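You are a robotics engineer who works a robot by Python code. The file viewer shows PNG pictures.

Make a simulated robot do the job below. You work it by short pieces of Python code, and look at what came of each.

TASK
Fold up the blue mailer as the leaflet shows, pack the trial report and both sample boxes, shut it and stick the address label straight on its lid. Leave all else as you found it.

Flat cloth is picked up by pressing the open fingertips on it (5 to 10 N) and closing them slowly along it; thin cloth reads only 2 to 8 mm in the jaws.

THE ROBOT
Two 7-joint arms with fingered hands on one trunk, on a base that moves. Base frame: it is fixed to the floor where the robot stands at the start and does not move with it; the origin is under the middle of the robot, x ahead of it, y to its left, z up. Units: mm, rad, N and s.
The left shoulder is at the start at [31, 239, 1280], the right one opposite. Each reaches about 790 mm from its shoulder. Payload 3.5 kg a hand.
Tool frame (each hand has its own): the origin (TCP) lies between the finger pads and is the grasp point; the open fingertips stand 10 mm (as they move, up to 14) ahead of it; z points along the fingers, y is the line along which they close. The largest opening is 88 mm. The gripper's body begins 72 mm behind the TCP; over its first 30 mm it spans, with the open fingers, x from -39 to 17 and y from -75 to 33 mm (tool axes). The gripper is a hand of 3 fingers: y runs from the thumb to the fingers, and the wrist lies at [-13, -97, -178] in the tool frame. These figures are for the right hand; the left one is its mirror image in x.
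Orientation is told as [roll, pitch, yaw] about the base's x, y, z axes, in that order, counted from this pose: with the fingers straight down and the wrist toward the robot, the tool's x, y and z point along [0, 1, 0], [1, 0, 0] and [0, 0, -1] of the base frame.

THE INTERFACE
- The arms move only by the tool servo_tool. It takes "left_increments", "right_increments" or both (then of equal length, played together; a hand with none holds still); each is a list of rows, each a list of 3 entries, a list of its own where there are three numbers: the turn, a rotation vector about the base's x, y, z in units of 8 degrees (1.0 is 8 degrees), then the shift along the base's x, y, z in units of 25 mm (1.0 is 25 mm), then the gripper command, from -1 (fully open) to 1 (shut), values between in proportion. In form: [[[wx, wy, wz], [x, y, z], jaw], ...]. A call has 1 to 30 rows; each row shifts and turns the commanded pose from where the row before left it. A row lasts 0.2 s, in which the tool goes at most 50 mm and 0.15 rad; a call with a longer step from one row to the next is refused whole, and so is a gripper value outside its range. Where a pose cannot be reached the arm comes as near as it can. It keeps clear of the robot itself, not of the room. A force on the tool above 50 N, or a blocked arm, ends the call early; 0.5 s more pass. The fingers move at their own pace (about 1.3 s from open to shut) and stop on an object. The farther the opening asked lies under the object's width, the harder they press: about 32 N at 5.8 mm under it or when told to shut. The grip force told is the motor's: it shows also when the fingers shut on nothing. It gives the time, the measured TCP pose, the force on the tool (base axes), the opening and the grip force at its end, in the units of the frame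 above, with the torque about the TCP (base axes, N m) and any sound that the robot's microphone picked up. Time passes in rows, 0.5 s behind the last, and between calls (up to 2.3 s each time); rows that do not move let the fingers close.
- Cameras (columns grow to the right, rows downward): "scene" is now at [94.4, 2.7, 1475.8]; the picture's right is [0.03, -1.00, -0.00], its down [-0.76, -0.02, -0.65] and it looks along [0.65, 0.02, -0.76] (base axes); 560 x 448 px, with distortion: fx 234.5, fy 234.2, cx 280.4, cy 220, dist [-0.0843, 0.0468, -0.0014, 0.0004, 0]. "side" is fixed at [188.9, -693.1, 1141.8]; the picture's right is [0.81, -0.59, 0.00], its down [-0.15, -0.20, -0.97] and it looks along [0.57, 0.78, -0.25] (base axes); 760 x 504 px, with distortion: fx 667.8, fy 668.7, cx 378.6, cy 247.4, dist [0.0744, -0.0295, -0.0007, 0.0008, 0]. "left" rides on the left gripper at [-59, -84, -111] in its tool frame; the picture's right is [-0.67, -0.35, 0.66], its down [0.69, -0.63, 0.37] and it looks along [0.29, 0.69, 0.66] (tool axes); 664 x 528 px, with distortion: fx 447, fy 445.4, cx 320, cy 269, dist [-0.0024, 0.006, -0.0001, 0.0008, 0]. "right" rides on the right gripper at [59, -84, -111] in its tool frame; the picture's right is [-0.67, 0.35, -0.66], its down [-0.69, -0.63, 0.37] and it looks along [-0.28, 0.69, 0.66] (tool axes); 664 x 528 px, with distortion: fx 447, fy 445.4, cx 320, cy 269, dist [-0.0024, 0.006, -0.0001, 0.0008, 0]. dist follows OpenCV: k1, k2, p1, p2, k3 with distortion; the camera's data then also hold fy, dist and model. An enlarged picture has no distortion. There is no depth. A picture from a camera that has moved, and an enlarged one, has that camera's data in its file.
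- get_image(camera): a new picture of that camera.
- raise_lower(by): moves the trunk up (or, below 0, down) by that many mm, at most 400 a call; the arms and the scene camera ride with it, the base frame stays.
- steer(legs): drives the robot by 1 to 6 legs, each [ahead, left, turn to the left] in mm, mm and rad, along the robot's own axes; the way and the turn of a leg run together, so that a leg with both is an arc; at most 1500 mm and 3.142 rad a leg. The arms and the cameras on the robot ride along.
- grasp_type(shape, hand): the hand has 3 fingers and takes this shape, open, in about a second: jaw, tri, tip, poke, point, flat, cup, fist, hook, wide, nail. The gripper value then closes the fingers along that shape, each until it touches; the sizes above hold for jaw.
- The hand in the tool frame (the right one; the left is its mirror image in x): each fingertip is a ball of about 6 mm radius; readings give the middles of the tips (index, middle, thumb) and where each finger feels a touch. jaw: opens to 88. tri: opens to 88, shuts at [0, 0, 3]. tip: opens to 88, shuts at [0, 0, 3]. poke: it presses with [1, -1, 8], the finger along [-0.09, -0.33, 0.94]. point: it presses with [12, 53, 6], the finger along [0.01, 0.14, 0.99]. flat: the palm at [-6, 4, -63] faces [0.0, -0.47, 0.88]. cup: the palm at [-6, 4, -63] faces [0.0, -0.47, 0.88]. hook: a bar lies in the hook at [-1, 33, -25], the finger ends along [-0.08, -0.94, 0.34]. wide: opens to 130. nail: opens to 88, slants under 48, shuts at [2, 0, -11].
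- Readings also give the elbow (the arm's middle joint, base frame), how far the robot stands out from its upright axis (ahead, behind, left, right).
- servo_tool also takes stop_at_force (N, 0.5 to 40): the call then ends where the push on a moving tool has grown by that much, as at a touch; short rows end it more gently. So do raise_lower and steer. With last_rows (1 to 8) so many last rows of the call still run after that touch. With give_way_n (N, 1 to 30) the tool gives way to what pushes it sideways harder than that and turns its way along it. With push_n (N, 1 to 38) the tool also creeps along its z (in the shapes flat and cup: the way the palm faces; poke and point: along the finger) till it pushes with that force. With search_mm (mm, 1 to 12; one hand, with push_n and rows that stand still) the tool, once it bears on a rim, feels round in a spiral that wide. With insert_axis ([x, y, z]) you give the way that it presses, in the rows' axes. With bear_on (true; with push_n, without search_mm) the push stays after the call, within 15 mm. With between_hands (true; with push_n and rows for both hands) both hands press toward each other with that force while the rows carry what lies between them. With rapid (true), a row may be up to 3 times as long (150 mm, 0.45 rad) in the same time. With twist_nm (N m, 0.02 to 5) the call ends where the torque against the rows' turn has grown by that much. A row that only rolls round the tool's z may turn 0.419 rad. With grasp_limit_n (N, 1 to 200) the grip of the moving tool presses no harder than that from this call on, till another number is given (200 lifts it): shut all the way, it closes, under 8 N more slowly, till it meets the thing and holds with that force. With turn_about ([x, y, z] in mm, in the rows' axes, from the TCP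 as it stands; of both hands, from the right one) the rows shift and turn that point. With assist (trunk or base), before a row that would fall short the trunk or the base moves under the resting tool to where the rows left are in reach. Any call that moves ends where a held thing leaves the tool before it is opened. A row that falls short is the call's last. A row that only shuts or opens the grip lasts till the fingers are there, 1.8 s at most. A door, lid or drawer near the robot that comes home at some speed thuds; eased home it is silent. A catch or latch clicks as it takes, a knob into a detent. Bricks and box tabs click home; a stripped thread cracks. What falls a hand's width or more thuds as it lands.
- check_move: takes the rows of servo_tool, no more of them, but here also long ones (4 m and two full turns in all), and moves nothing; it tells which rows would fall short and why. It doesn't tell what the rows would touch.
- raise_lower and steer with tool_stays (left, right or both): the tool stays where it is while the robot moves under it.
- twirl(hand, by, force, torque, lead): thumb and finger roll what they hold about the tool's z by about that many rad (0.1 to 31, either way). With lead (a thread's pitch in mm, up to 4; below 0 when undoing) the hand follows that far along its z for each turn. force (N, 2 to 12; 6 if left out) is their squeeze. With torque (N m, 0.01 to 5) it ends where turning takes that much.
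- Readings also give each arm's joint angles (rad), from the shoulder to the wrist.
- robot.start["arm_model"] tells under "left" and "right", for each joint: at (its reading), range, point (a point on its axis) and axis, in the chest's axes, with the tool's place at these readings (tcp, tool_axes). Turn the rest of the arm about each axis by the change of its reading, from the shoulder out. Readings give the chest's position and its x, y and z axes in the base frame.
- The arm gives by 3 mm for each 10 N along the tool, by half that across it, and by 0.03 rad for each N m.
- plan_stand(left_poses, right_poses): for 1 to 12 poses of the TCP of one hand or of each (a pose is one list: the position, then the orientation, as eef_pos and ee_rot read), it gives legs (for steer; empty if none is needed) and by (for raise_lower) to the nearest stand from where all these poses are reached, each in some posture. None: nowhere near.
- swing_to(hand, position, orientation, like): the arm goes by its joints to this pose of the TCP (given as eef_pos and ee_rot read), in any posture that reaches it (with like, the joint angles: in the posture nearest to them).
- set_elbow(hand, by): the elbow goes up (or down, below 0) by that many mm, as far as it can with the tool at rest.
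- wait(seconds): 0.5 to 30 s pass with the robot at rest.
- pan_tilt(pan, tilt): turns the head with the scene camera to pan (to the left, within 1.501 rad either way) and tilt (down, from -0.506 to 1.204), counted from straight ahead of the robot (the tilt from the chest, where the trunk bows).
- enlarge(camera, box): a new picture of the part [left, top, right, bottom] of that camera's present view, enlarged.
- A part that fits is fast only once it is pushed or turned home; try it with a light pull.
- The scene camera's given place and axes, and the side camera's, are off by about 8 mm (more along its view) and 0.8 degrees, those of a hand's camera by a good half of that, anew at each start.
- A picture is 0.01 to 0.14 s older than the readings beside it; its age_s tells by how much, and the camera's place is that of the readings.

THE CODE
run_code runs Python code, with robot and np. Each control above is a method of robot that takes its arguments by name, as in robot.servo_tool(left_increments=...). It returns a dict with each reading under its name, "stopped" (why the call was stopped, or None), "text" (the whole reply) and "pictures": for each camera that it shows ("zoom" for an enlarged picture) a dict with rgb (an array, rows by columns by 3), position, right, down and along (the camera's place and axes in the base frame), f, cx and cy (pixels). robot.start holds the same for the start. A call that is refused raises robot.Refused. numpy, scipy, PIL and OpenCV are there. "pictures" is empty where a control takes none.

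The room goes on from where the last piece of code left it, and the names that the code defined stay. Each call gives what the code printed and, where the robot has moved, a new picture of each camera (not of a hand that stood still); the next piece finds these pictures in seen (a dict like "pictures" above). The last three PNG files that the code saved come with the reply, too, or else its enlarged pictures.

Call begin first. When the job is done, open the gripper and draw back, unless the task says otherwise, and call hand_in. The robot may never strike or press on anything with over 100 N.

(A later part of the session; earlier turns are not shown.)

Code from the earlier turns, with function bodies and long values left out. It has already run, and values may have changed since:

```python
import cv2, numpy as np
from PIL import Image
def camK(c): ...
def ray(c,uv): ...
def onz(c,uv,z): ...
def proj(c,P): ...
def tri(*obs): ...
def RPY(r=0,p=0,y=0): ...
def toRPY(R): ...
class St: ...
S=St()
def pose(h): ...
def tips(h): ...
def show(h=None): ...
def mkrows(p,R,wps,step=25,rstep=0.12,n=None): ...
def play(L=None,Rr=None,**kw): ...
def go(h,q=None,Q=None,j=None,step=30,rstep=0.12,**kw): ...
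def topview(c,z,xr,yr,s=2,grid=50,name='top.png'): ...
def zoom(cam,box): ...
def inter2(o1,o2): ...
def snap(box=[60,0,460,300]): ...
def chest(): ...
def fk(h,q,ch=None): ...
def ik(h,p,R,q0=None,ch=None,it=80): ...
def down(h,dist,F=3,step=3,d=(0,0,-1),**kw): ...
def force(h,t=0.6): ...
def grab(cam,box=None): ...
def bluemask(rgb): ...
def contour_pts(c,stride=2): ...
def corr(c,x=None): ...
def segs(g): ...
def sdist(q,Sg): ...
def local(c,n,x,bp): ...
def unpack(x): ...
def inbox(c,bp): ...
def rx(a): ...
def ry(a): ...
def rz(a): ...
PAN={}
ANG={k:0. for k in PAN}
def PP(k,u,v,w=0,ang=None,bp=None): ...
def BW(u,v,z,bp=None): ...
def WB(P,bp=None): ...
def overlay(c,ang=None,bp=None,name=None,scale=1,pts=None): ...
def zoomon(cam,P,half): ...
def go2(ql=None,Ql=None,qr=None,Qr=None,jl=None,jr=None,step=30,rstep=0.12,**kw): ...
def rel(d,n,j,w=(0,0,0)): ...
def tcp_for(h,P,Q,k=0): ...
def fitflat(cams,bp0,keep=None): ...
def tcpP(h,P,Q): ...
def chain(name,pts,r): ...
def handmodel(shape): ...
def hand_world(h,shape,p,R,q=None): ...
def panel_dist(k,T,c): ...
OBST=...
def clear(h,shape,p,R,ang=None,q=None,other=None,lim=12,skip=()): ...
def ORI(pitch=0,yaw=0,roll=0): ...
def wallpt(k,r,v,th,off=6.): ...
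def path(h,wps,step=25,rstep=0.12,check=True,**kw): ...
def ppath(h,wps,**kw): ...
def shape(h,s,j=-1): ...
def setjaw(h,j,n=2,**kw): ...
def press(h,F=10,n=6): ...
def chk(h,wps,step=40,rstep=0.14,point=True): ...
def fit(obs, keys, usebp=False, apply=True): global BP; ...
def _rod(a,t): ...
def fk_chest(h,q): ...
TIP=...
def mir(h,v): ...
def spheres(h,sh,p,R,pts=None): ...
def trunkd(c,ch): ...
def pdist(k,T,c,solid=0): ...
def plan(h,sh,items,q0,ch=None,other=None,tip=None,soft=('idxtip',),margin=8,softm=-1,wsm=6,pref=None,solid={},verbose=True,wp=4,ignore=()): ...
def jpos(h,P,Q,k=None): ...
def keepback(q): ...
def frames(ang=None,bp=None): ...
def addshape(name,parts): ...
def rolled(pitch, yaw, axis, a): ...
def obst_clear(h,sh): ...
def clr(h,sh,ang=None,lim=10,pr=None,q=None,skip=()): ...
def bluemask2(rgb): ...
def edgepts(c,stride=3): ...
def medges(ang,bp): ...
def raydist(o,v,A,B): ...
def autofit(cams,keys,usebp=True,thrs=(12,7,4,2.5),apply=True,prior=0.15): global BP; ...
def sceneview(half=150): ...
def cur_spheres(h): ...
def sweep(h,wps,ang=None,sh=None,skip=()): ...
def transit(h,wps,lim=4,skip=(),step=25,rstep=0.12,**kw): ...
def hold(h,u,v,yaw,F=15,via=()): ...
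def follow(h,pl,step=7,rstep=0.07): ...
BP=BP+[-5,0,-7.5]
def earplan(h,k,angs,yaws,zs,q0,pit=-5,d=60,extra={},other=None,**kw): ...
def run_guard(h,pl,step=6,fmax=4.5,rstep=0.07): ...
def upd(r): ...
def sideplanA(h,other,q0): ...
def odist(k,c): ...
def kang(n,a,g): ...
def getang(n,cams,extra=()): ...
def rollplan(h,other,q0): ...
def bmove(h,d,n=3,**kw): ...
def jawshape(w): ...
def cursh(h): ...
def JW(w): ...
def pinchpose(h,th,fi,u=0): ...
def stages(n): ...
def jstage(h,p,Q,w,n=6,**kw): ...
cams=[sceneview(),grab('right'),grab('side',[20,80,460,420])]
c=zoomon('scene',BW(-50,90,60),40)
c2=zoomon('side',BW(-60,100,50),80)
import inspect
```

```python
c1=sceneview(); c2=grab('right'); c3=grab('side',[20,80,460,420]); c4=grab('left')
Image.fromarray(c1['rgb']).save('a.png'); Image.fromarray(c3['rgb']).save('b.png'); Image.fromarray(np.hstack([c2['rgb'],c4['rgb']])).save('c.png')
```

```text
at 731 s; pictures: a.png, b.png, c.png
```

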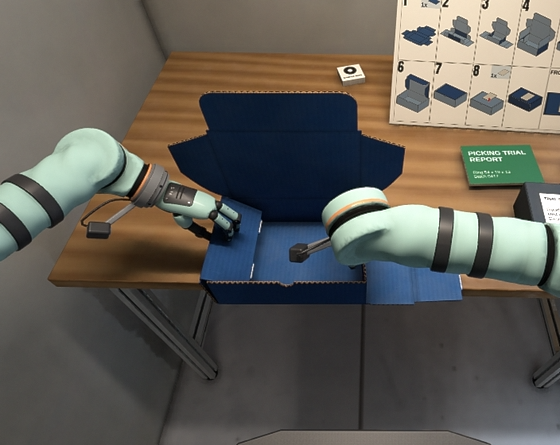

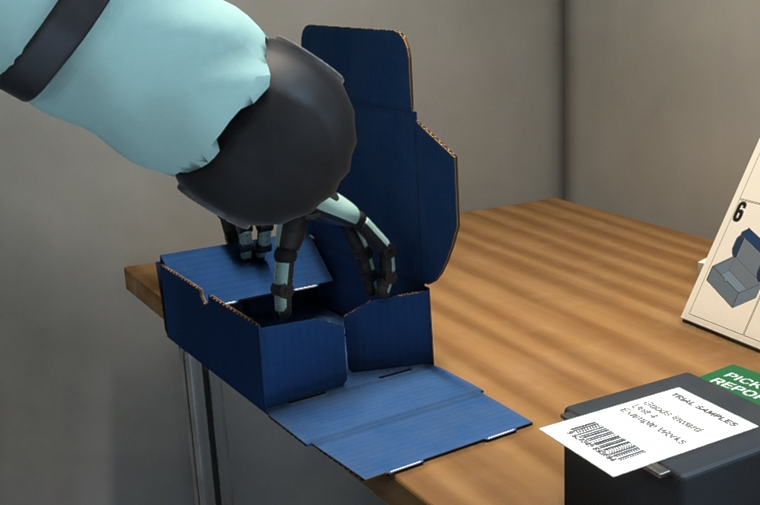

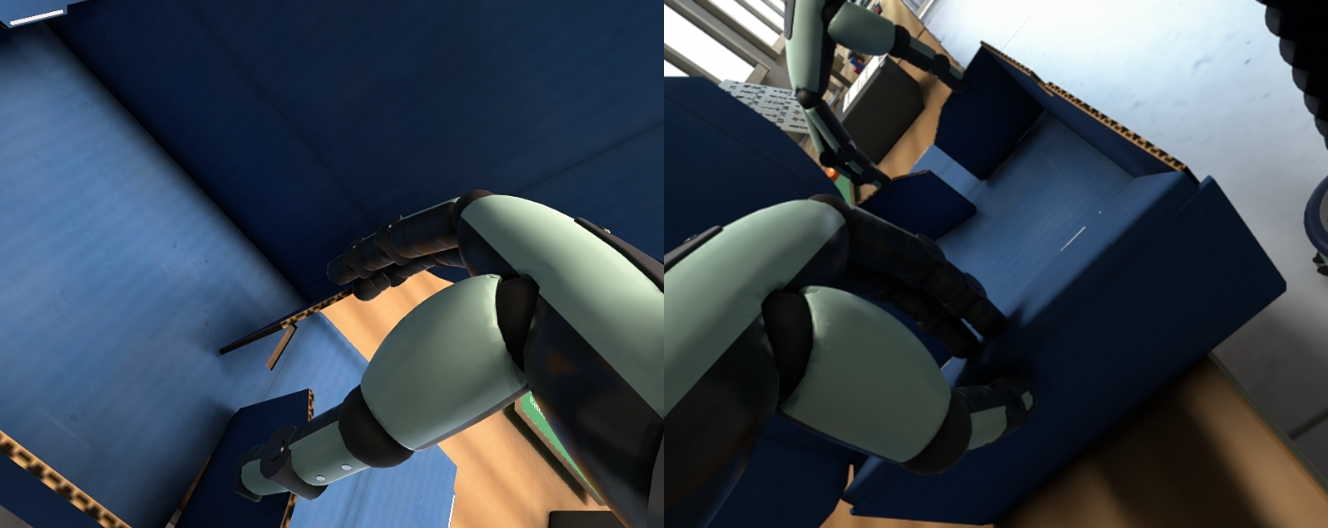

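```python
a=grab('left',[430,100,590,230]); b=grab('side',[105,205,225,295]); c=zoomon('scene',BW(-20,100,70),40)
Image.fromarray(a['rgb']).save('a.png'); Image.fromarray(b['rgb']).save('b.png'); Image.fromarray(c['rgb']).save('c.png')
show(); print(BP,ANG)
```

```text
left pos [508.3, 316.2, 873.3] rot [ -0.2 -10.  -87.3] F [1.4, 0.5, 5.7] w 29.2 ff 22.3 jaw
right pos [513.2, 100.5, 880.7] rot [-0.6 -0.3  6.1] F [-0.4, -1.3, 3.5] w 76.6 ff 0.1 jaw
STOPPED stopped in row 2 (left hand): the force on the tool passed its limit at 51 N (the readings are from after the stop); the commanded pose is now the measured one
[510.78 210.37   4.02] {'floor': 0.0, 'F': 91.94598875468547, 'B': 90.205469767534, 'lid': 1.1465122334143618, 'T': 0.0, 'eFL': 90, 'eBL': 90, 'SL': 90, 'KL': 65, 'IL': 72, 'DL': 0.0, 'eFR': 95.11738966858026, 'eBR': 98.28907315445942, 'SR': 0.0, 'KR': 0.0, 'IR': 0.0, 'DR': 2.0756119956151697, 'tilt': 0.0}
at 731 s; pictures: a.png, b.png, c.png
```

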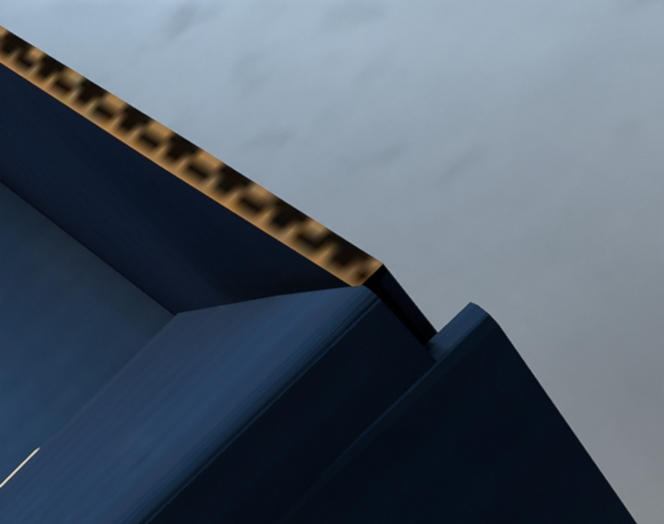

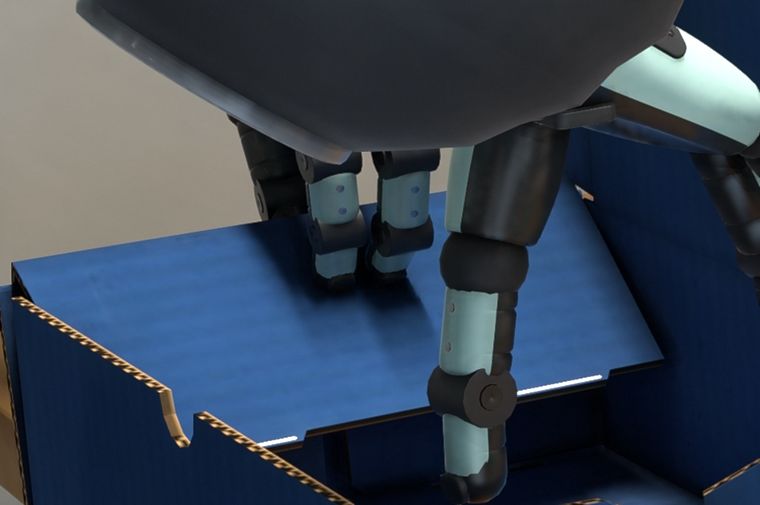

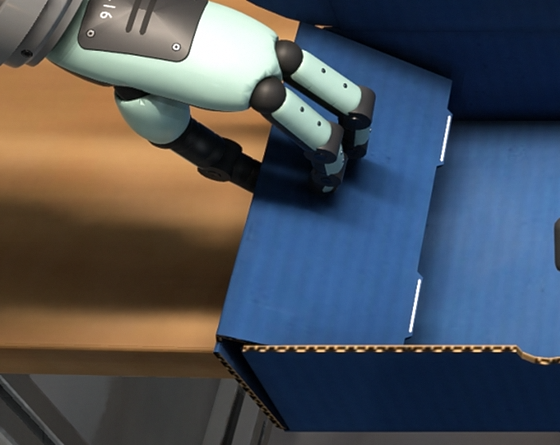

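```python
A,B,C=corr(a),corr(b),corr(c)
for nm,o in {'Fcorner':[(A,(375,274)),(B,(16,297)),(C,(243,350))],'Iroot':[(A,(368,288)),(B,(13,262)),(C,(218,337))],'Stop':[(A,(480,308)),(C,(215,352))],'Iback':[(B,(575,180)),(C,(301,22))],'Iend_back':[(B,(663,358)),(C,(452,78))]}.items():
    X,e=tri(*o); print(nm,np.round(X,1),np.round(WB(X),1),np.round(e,1))
print(np.round(WB(tips('left')),1), np.round(WB(tips('right')),1))
cams=[c1,c2,c3,c4]
autofit(cams,['F','B','eFR','eBR','lid'],usebp=True)
overlay(a,name='a.png');overlay(b,name='b.png');overlay(c,name='c.png')
```

```text
Fcorner [424.6 310.3 875.6] [-78.9 105.8  75.6] [0.7 1.3 1. ]
Iroot [426.5 318.6 882.7] [-76.5 113.9  82.7] [0.6 1.6 1.3]
Stop [422.2 320.2 875.5] [-80.6 115.8  75.5] [0. 0.]
Iback [583.1 329.  880.3] [ 80.5 113.2  80.3] [0.9 0.9]
Iend_back [581.8 266.9 843.1] [74.8 51.4 43.1] [0.1 0.1]
[[  0.2  89.3  74.5]
 [ 13.5  86.7  75.6]
 [  2.8 118.3  71.1]] [[  37.4 -103.4   77.1]
 [  40.2 -118.1   77.6]
 [ -51.  -112.1   78.5]]
autofit {'F': (91.0, 0.2), 'B': (91.7, 0.3), 'eFR': (99.7, 0.7), 'eBR': (106.6, 0.3), 'lid': (-0.6, 0.5)} [512.05 204.06   3.75] [(281, 415), (451, 775), (430, 505), (384, 569)] rms 0.93
at 731 s; pictures: a.png, b.png, c.png
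```

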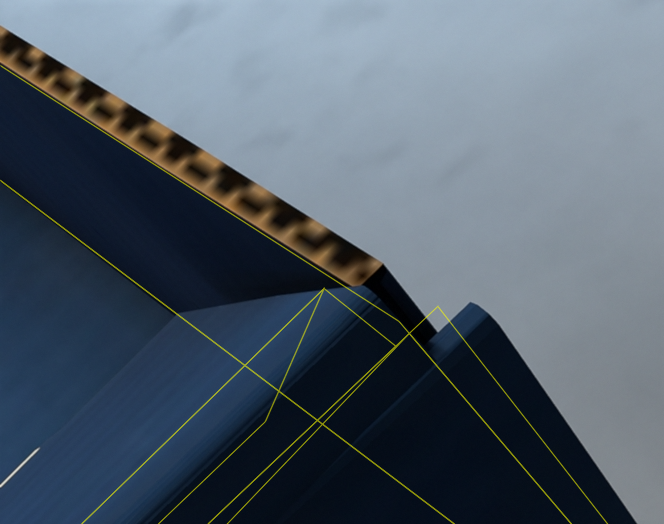

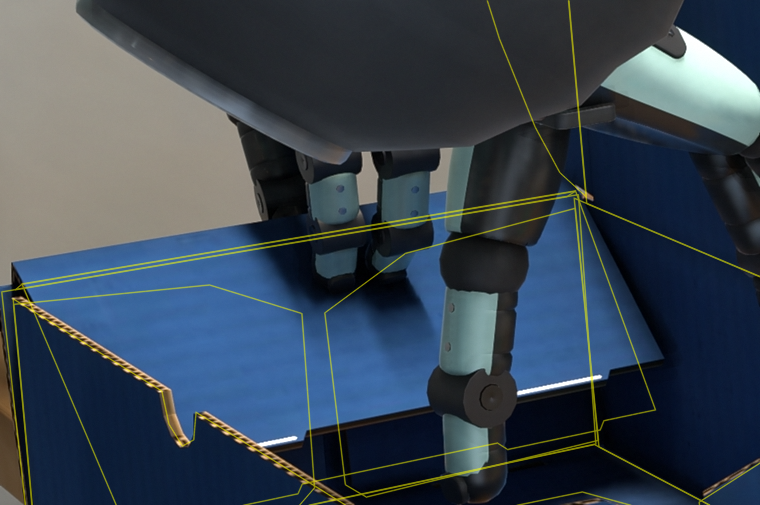

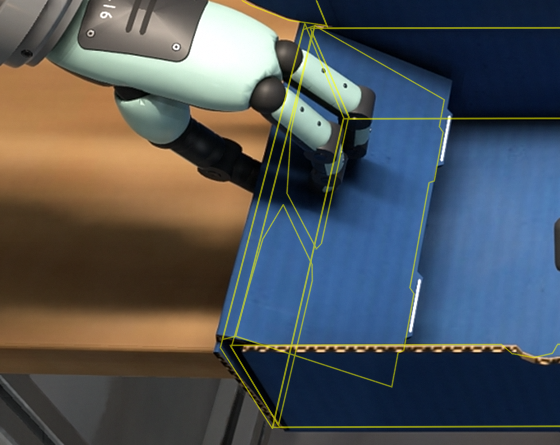

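```python
ANG.update(SL=89,KL=12,IL=108)
r=play(rel([0,0,3],3,JW(52))+rel([0,0,0],2,JW(52)),None); print(r['left_force'],r['left_finger_force'])
r=play(rel([0,0,35],6,JW(70)),None); show()
c1=sceneview(); c2=grab('right'); c3=grab('side',[20,80,460,420]); c4=grab('left')
b=grab('side',[100,170,280,330])
Image.fromarray(b['rgb']).save('b.png')
```

```text
[0.4, 0.6, 1.0] 0.0
left pos [507.0, 317.3, 908.0] rot [ -0.1  -8.9 -87.3] F [-0.1, -0.5, -0.8] w 69.4 ff 0.0 jaw
right pos [509.8, 102.9, 880.2] rot [-0.6 -0.3  6.1] F [-1.1, 0.5, 2.6] w 73.8 ff 0.2 jaw
at 734 s; pictures: scene, left, side, b.png
```

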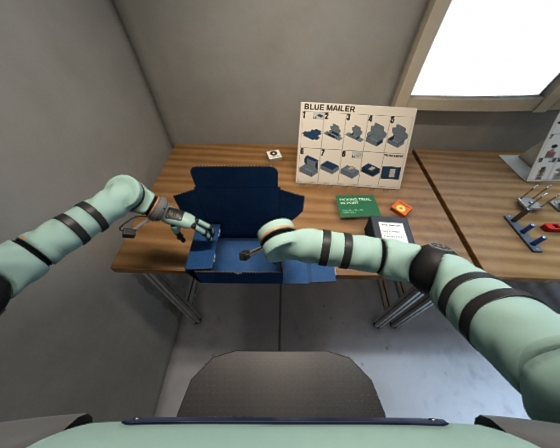

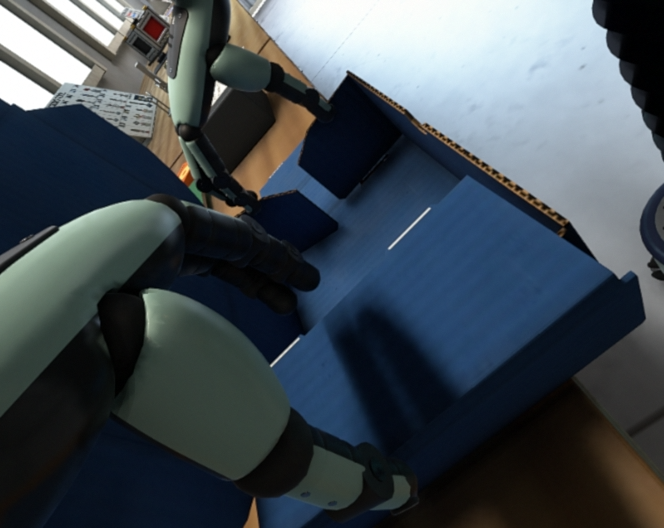

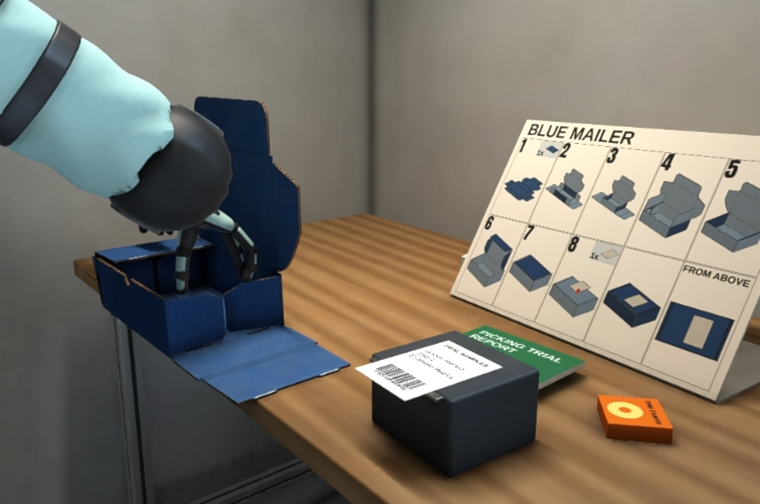

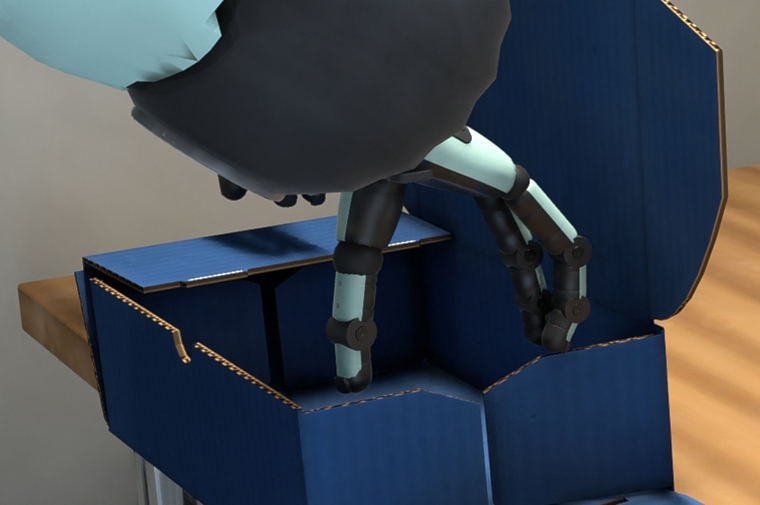

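```python
ANG.update(SL=82,KL=20,IL=70,eFL=93,eBL=93)
cams=[c1,c2,c3,c4,b]
autofit(cams,['F','B','eFR','eBR','lid','SL','KL','IL','eFL','eBL'],usebp=True)
def bright(im,g=0.55): return (255*(im/255.)**g).astype('u1')
b2=dict(b); b2['rgb']=bright(b['rgb']); overlay(b2,name='b.png',scale=1.5)
a=grab('left',[480,150,660,350]); a2=dict(a); a2['rgb']=bright(a['rgb']); overlay(a2,name='a.png')
c=zoomon('scene',BW(-10,100,70),45); c2_=dict(c); c2_['rgb']=bright(c['rgb'],0.7); overlay(c2_,name='c.png',scale=1.5)
```

```text
autofit {'F': (89.5, 0.1), 'B': (92.2, 0.2), 'eFR': (93.2, 0.6), 'eBR': (107.3, 0.3), 'lid': (-1.0, 0.3), 'SL': (78.9, 0.4), 'KL': (24.0, 5.8), 'IL': (67.0, 5.6), 'eFL': (91.8, 0.4), 'eBL': (91.2, 0.5)} [512.83 202.58   3.5 ] [(293, 415), (358, 556), (472, 540), (458, 673), (714, 868)] rms 0.8
at 734 s; pictures: b.png, a.png, c.png
```

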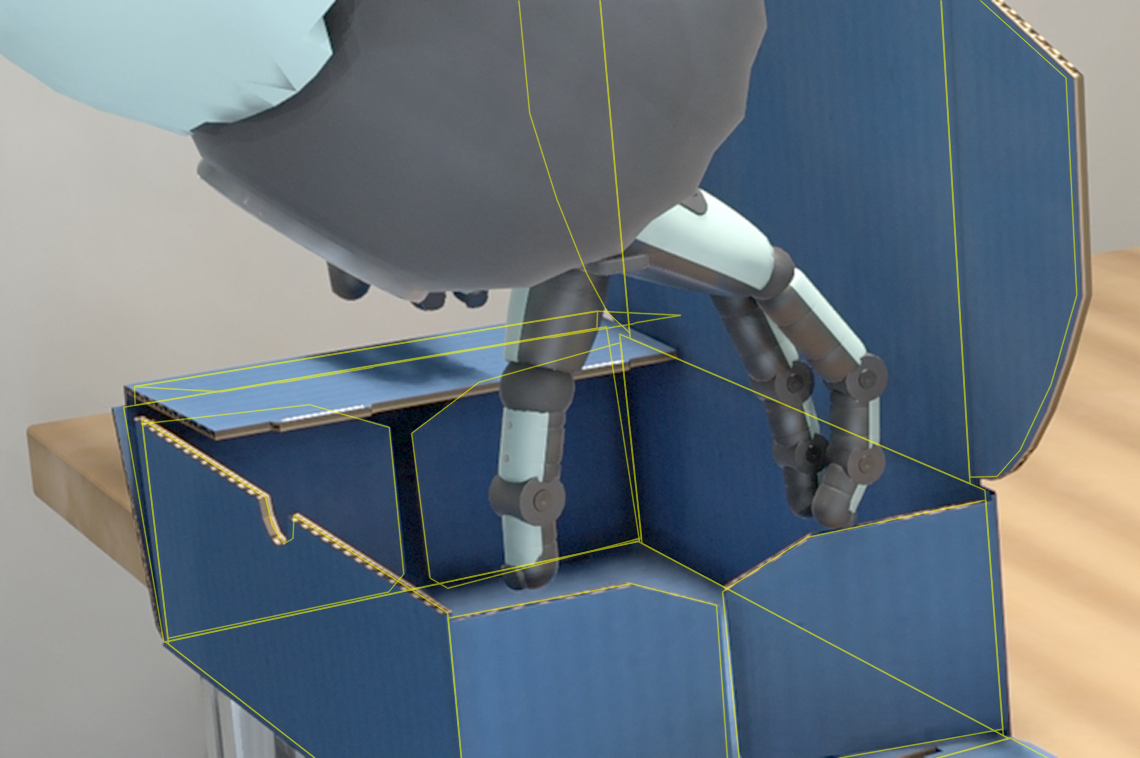

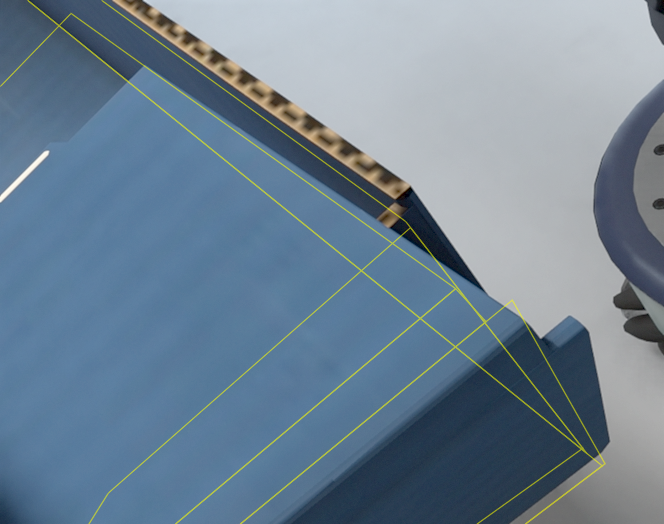

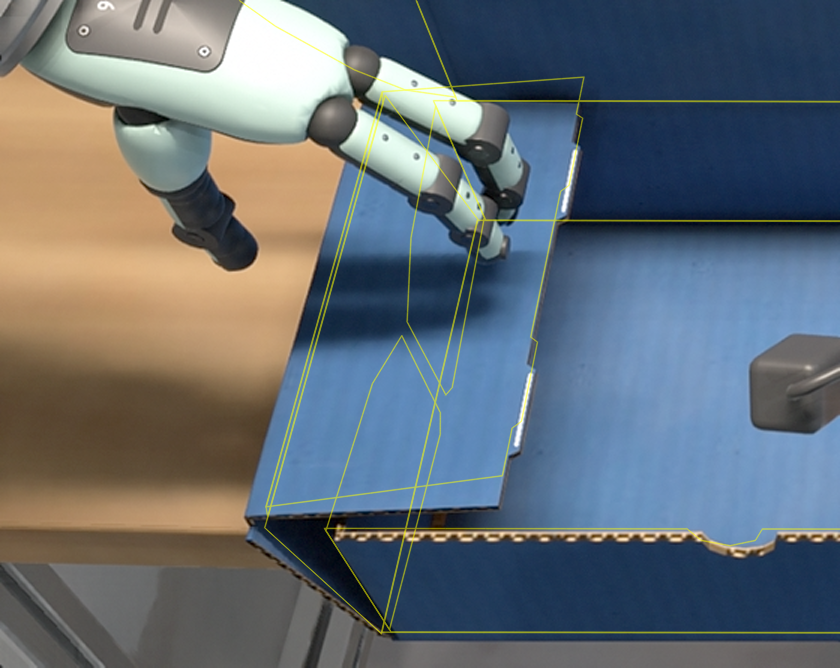

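```python
r=bmove('right',[0,0,8],4); show()
c1=sceneview(); c2=grab('right'); c3=grab('side',[20,80,460,420]); c4=grab('left'); b=grab('side',[60,190,320,390])
ANG.update(F=86,B=86,SL=77,KL=10,IL=95)
cams=[c1,c2,c3,c4,b]
autofit(cams,['F','B','eFR','eBR','lid','SL','KL','IL','eFL','eBL'],usebp=True)
def ovb(c,name,scale=1.5,g=0.6,**k):
    c2=dict(c); c2['rgb']=bright(c['rgb'],g); return overlay(c2,name=name,scale=scale,**k)
ovb(b,'b.png'); ovb(c1,'a.png',2); ovb(c4,'c.png'); print(np.round(WB(tips('right')),1))
```

```text
left pos [507.2, 317.4, 907.7] rot [ -0.1  -8.9 -87.3] F [-0.4, -0.7, -0.2] w 69.4 ff 0.1 jaw
right pos [511.9, 101.1, 887.8] rot [-0.6 -0.1  6.1] F [0.8, 0.0, 0.7] w 74.3 ff 0.1 jaw
autofit {'F': (88.8, 0.1), 'B': (87.4, 0.3), 'eFR': (94.6, 0.4), 'eBR': (106.1, 0.4), 'lid': (-2.5, 0.4), 'SL': (74.4, 0.3), 'KL': (17.8, 5.1), 'IL': (85.1, 4.8), 'eFL': (92.7, 0.6), 'eBL': (90.4, 0.7)} [512.68 200.77   3.62] [(299, 374), (492, 709), (492, 557), (449, 578), (860, 961)] rms 0.84
[[  35.6  -92.7   84. ]
 [  36.6 -106.    84.1]
 [ -50.9 -101.4   85.6]]
at 735 s; pictures: scene, right, side, b.png, a.png, c.png
```

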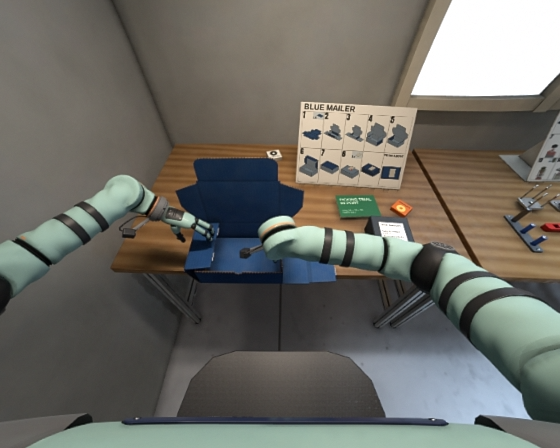

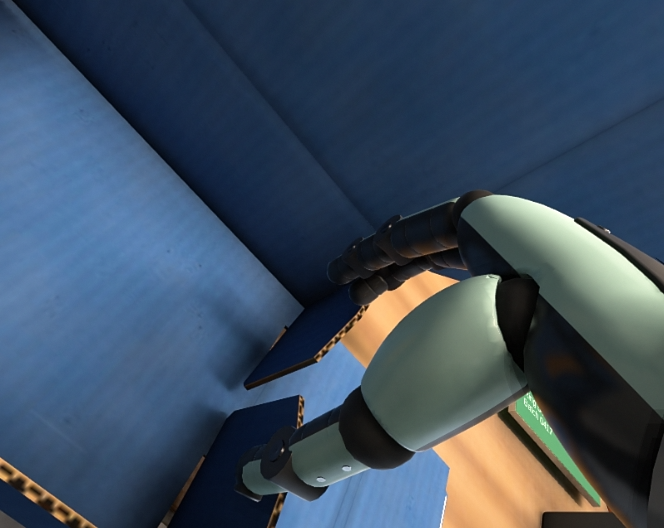

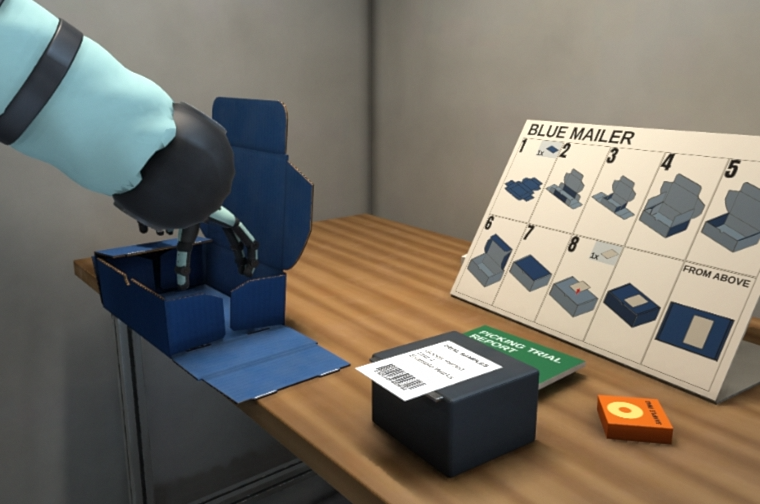

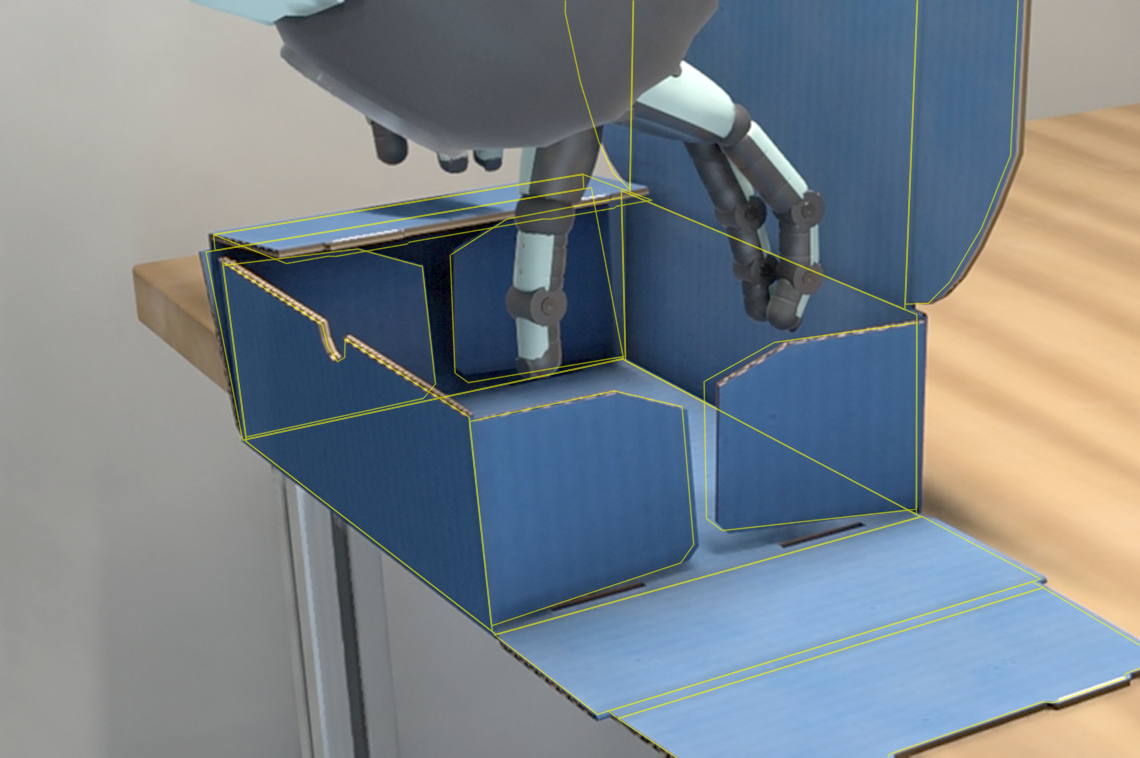

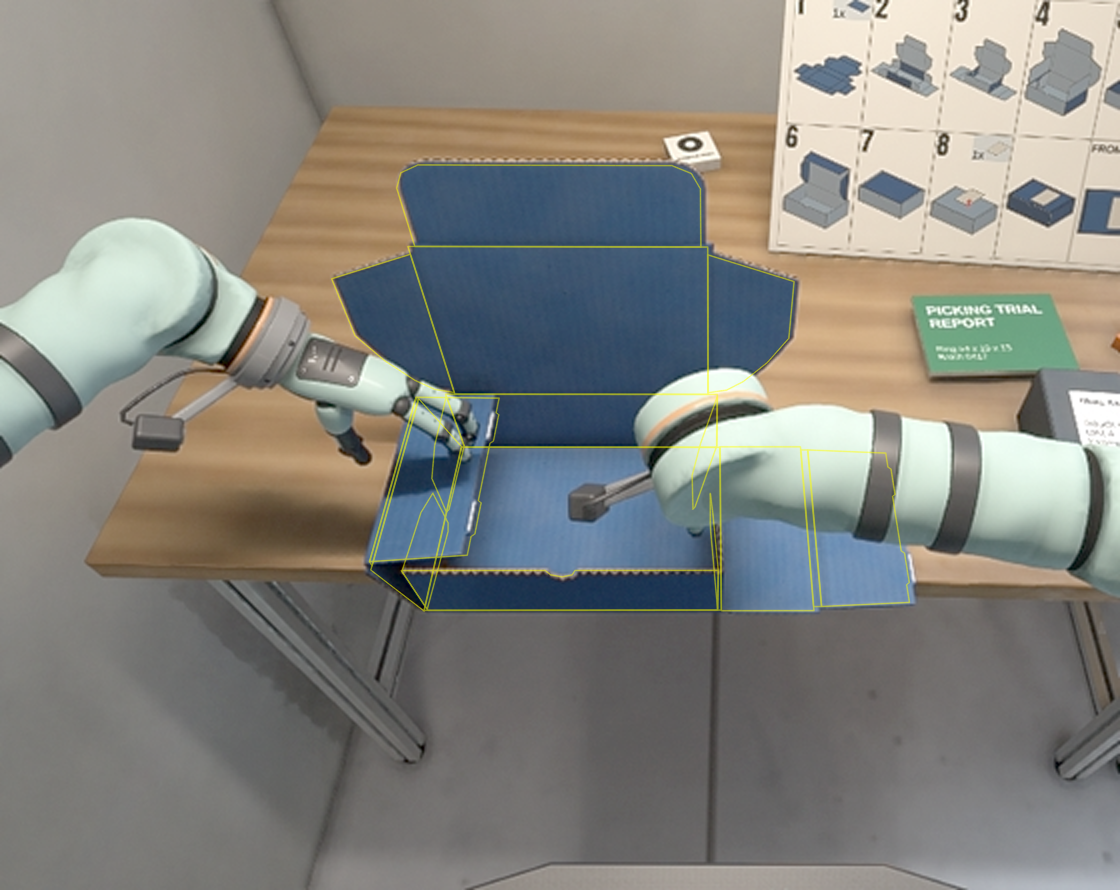

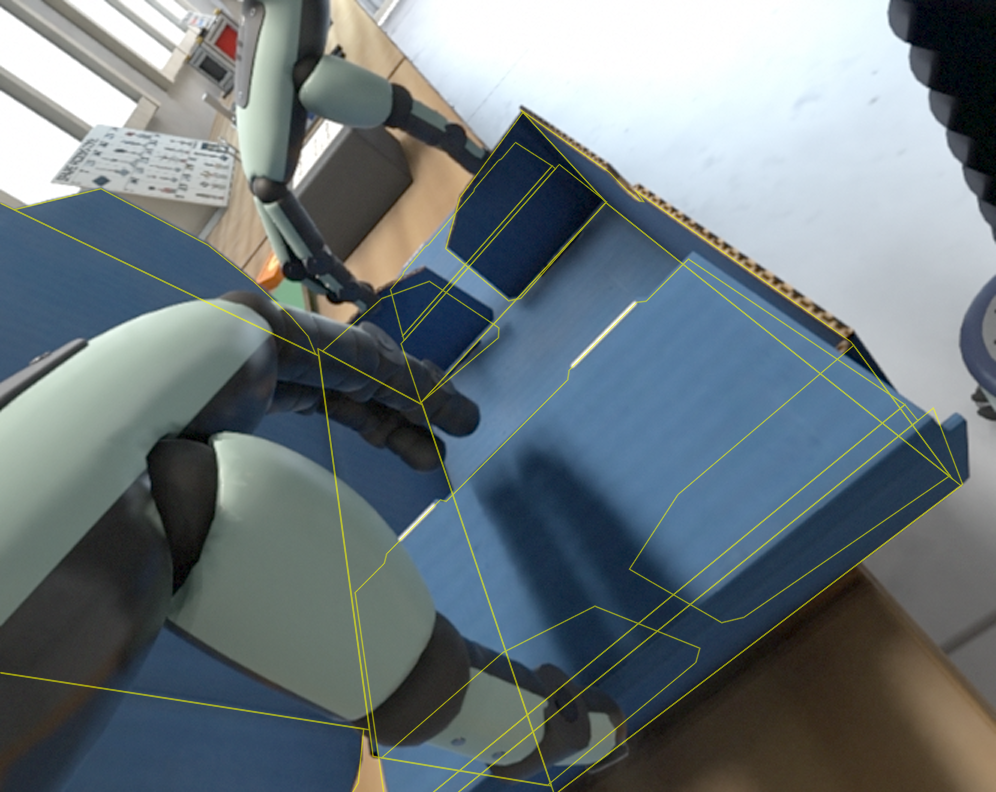

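```python
setjaw('right',-1,1)
p,R=pose('right')
hold('right',0,-40,2,F=15,via=[(p+[0,0,15],R)])
c1=sceneview(); c2=grab('right'); c4=grab('left'); b=grab('side',[60,190,320,390])
cams=[c1,c2,c4,b]
autofit(cams,['F','B','eFR','eBR','lid','SL','KL','IL','eFL','eBL'],usebp=True)
ovb(b,'b.png'); ovb(c2,'a.png'); show()
```

```text
min clearance [('floor', (7, 'idxtip', 2, 1.0)), ('table', (10, 'idxtip', 2, 1.0))]
STOPPED stopped in row 8 (right hand): the force on the tool changed by as much as was asked; the commanded pose now lies on the row's line, as far along as the tool got
press [515.9, 162.3, 812.3] [-4.3, -2.2, 17.3] [None, [-8.2, 51.4, 10.2], [-0.1, -49.8, 7.4]]
autofit {'F': (89.4, 0.2), 'B': (87.2, 0.3), 'eFR': (98.4, 1.0), 'eBR': (105.8, 1.3), 'lid': (-2.1, 0.4), 'SL': (73.8, 0.3), 'KL': (19.8, 4.7), 'IL': (82.6, 4.5), 'eFL': (93.6, 0.7), 'eBL': (94.0, 0.6)} [512.63 199.65   3.58] [(230, 264), (294, 444), (392, 538), (792, 835)] rms 0.82
left pos [506.6, 317.7, 908.8] rot [  0.   -8.9 -87.3] F [0.1, -0.7, 0.0] w 69.4 ff 0.0 jaw
right pos [515.9, 162.3, 812.3] rot [-0.2 -1.5  5.5] F [-4.3, -2.2, 17.3] w 81.6 ff 0.1 jaw
at 748 s; pictures: scene, right, side, b.png, a.png
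```

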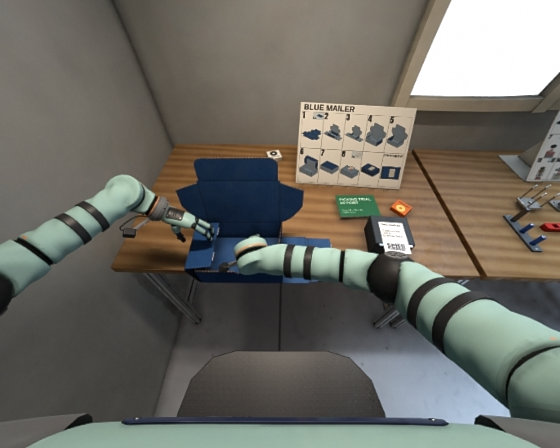

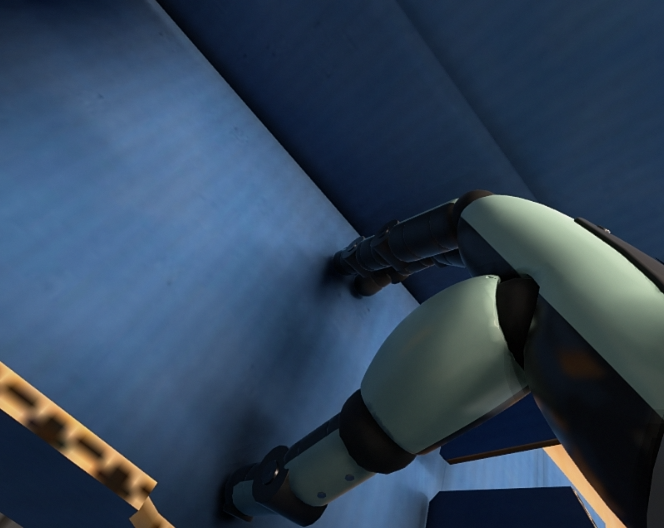

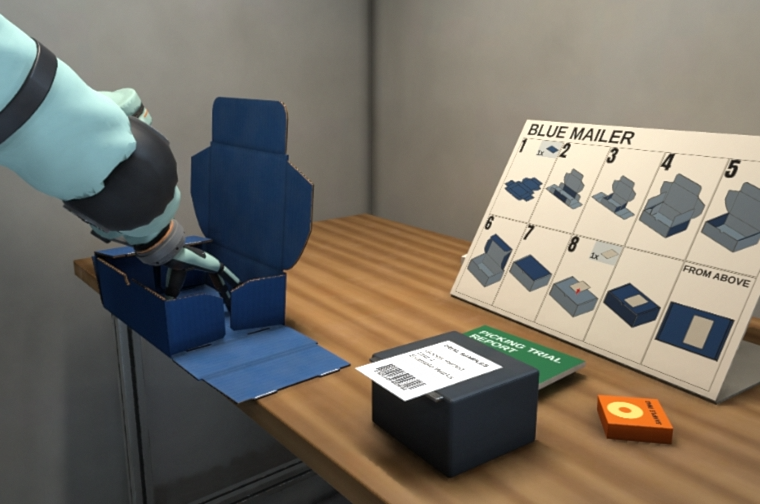

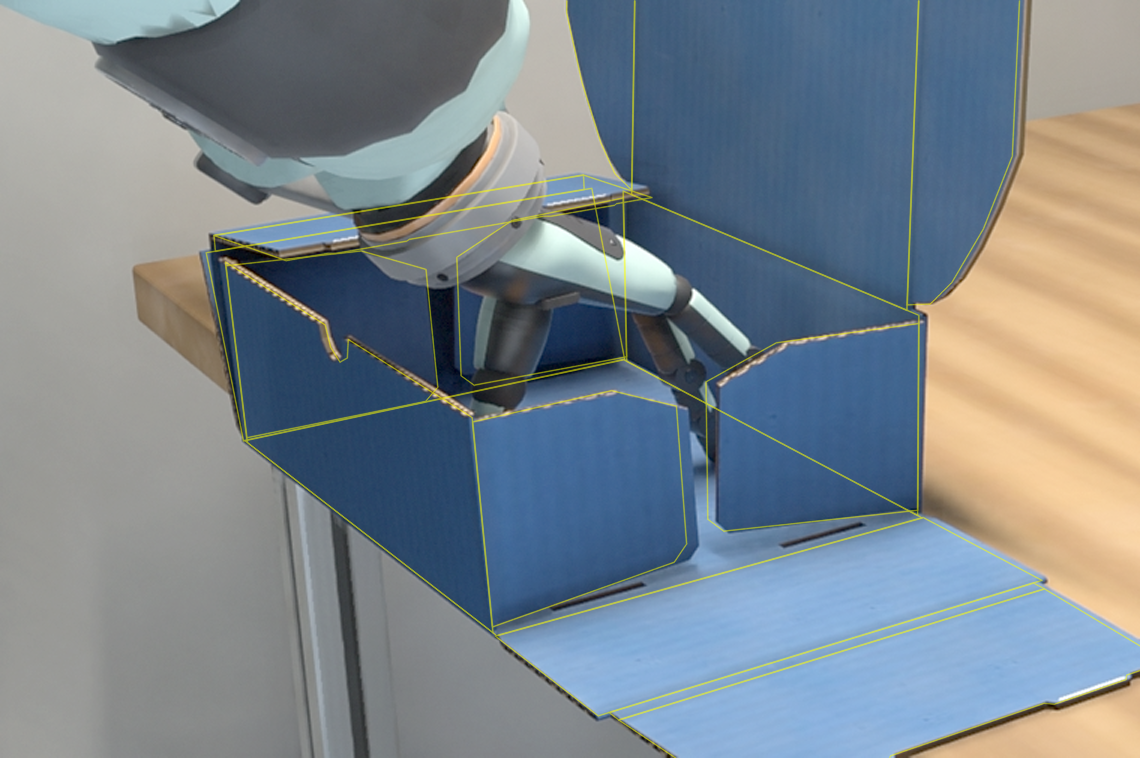

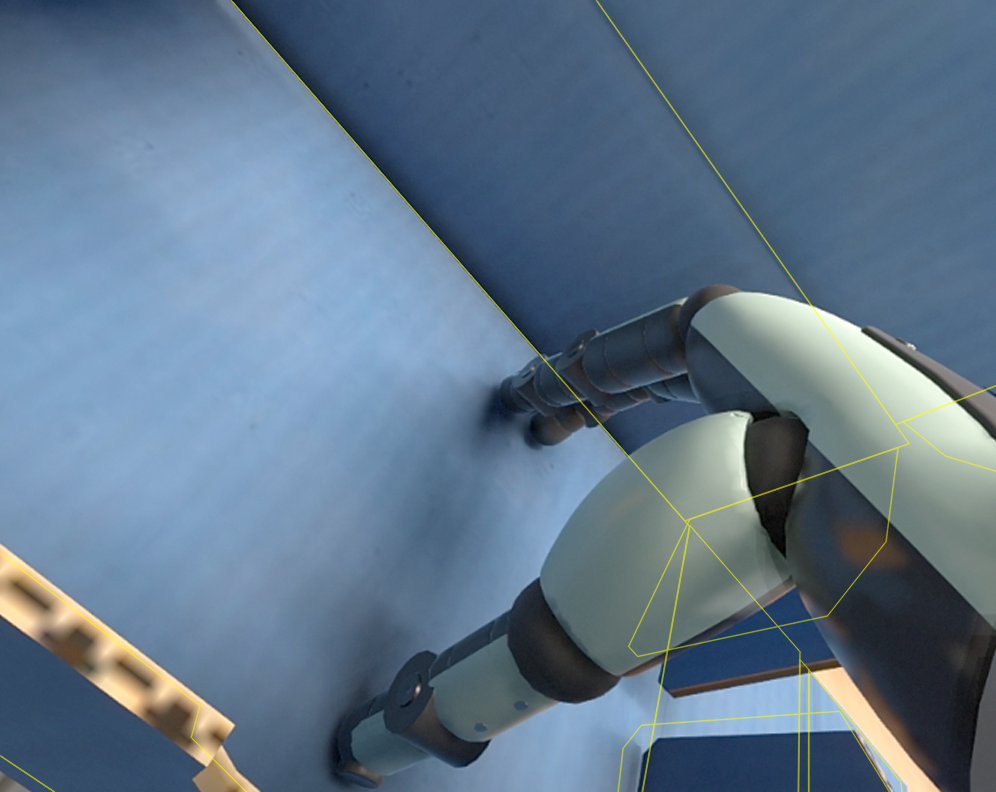

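```python
BP=np.array([512.65,200.2,3.6])
def st(h,th,fi,n=6,F=5,u=0,**kw):
    p,Q,w=pinchpose(h,th,fi,u); r=jstage(h,p,Q,w,n,stop_at_force=F,**kw)
    if r.get('stopped'): raise RuntimeError(r['stopped'])
    return r
print(np.round(WB(tips('left')),1))
st('left',(156,95),(83,120),5,u=-3,grasp_limit_n=12)
st('left',(152,68),(79,102),6,u=-3)
st('left',(128.5,68),(66,92),8,u=-3)
b=grab('side',[60,190,320,390]); c4=grab('left'); c1=zoomon('scene',BW(-10,100,70),45)
ANG.update(SL=89,KL=12,IL=92)
ovb(b,'b.png',1); ovb(c4,'a.png',1); ovb(c1,'c.png',1.3)
```

```text
[[ -4.3  76.6 112.3]
 [ 10.6  76.3 112.2]
 [  1.2 159.  100.5]]
w 64.3 ff 0.0 F [-0.3, -0.5, 0.7] [[82.0, 118.0], [81.0, 118.0], [156.0, 93.0]] []
w 67.5 ff 0.2 F [0.1, -1.0, 0.3] [[78.0, 102.0], [79.0, 101.0], [152.0, 68.0]] []
w 54.9 ff 0.0 F [-0.4, 0.9, -0.6] [[68.0, 91.0], [68.0, 91.0], [131.0, 66.0]] [False, False, True]
at 756 s; pictures: scene, right, left, side, b.png, a.png, c.png
```

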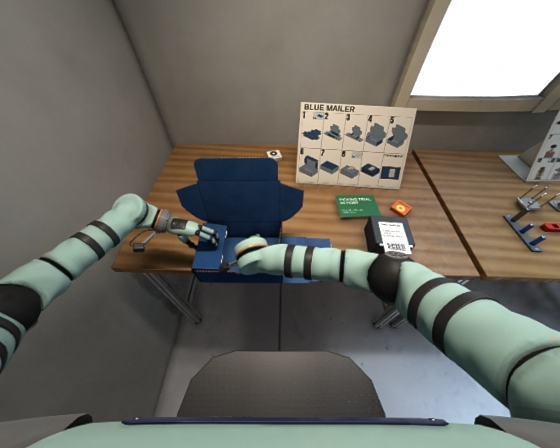

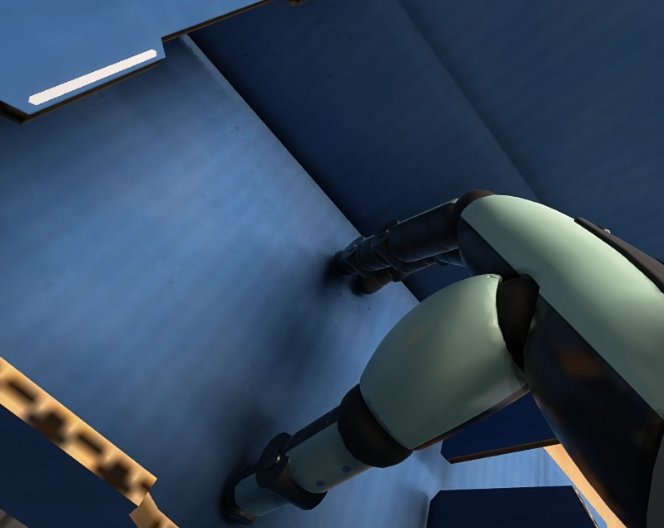

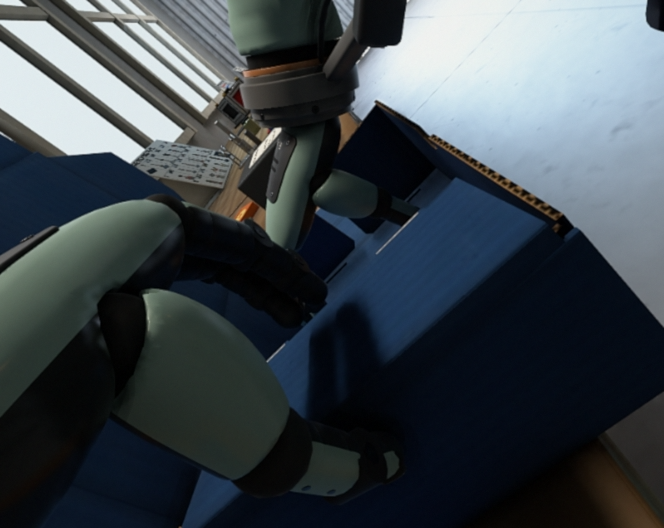

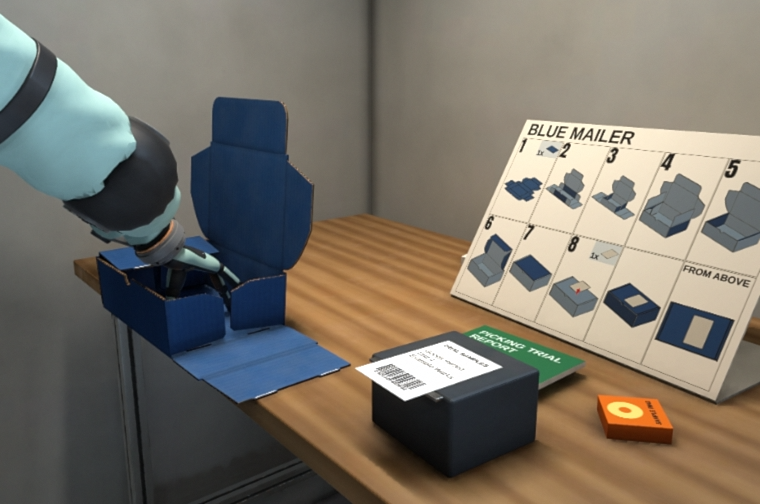

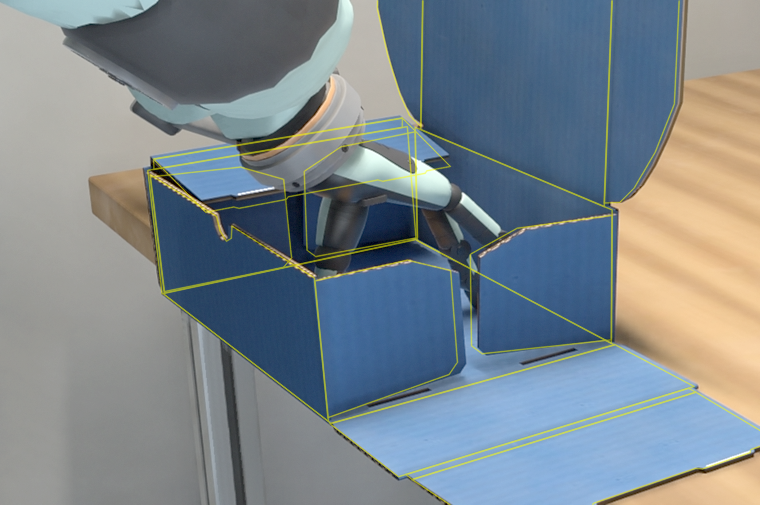

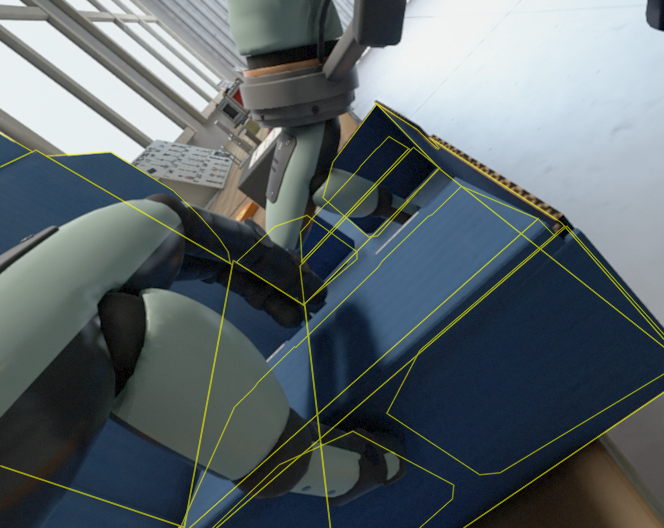

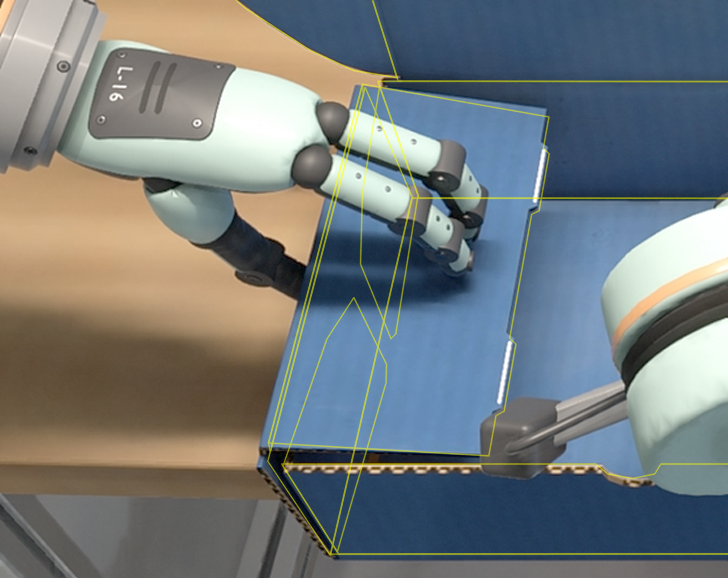

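```python
try:
    st('left',(128,66),(82,74),7,u=-3)
    st('left',(128,63),(85,66),5,u=-3)
    st('left',(128,61),(88.3,59),5,u=-3)
except RuntimeError as e: print(e)
b=grab('side',[100,200,250,330]); c4=grab('left'); c1=zoomon('scene',BW(-10,100,70),45)
ANG.update(SL=89,KL=32,IL=108)
ovb(b,'b.png',1); ovb(c4,'a.png',1); ovb(c1,'c.png',1.3)
```

```text
w 27.8 ff 1.4 F [-0.1, 1.9, 1.3] [[87.0, 73.0], [84.0, 73.0], [124.0, 67.0]] [True, False, True]
w 30.7 ff 0.1 F [-0.4, 0.4, 1.5] [[86.0, 66.0], [87.0, 66.0], [130.0, 62.0]] [False, True, True]
w 25.1 ff 1.2 F [0.0, 0.0, 2.0] [[92.0, 59.0], [92.0, 58.0], [126.0, 61.0]] [True, True, True]
at 762 s; pictures: scene, right, left, side, b.png, a.png, c.png
```

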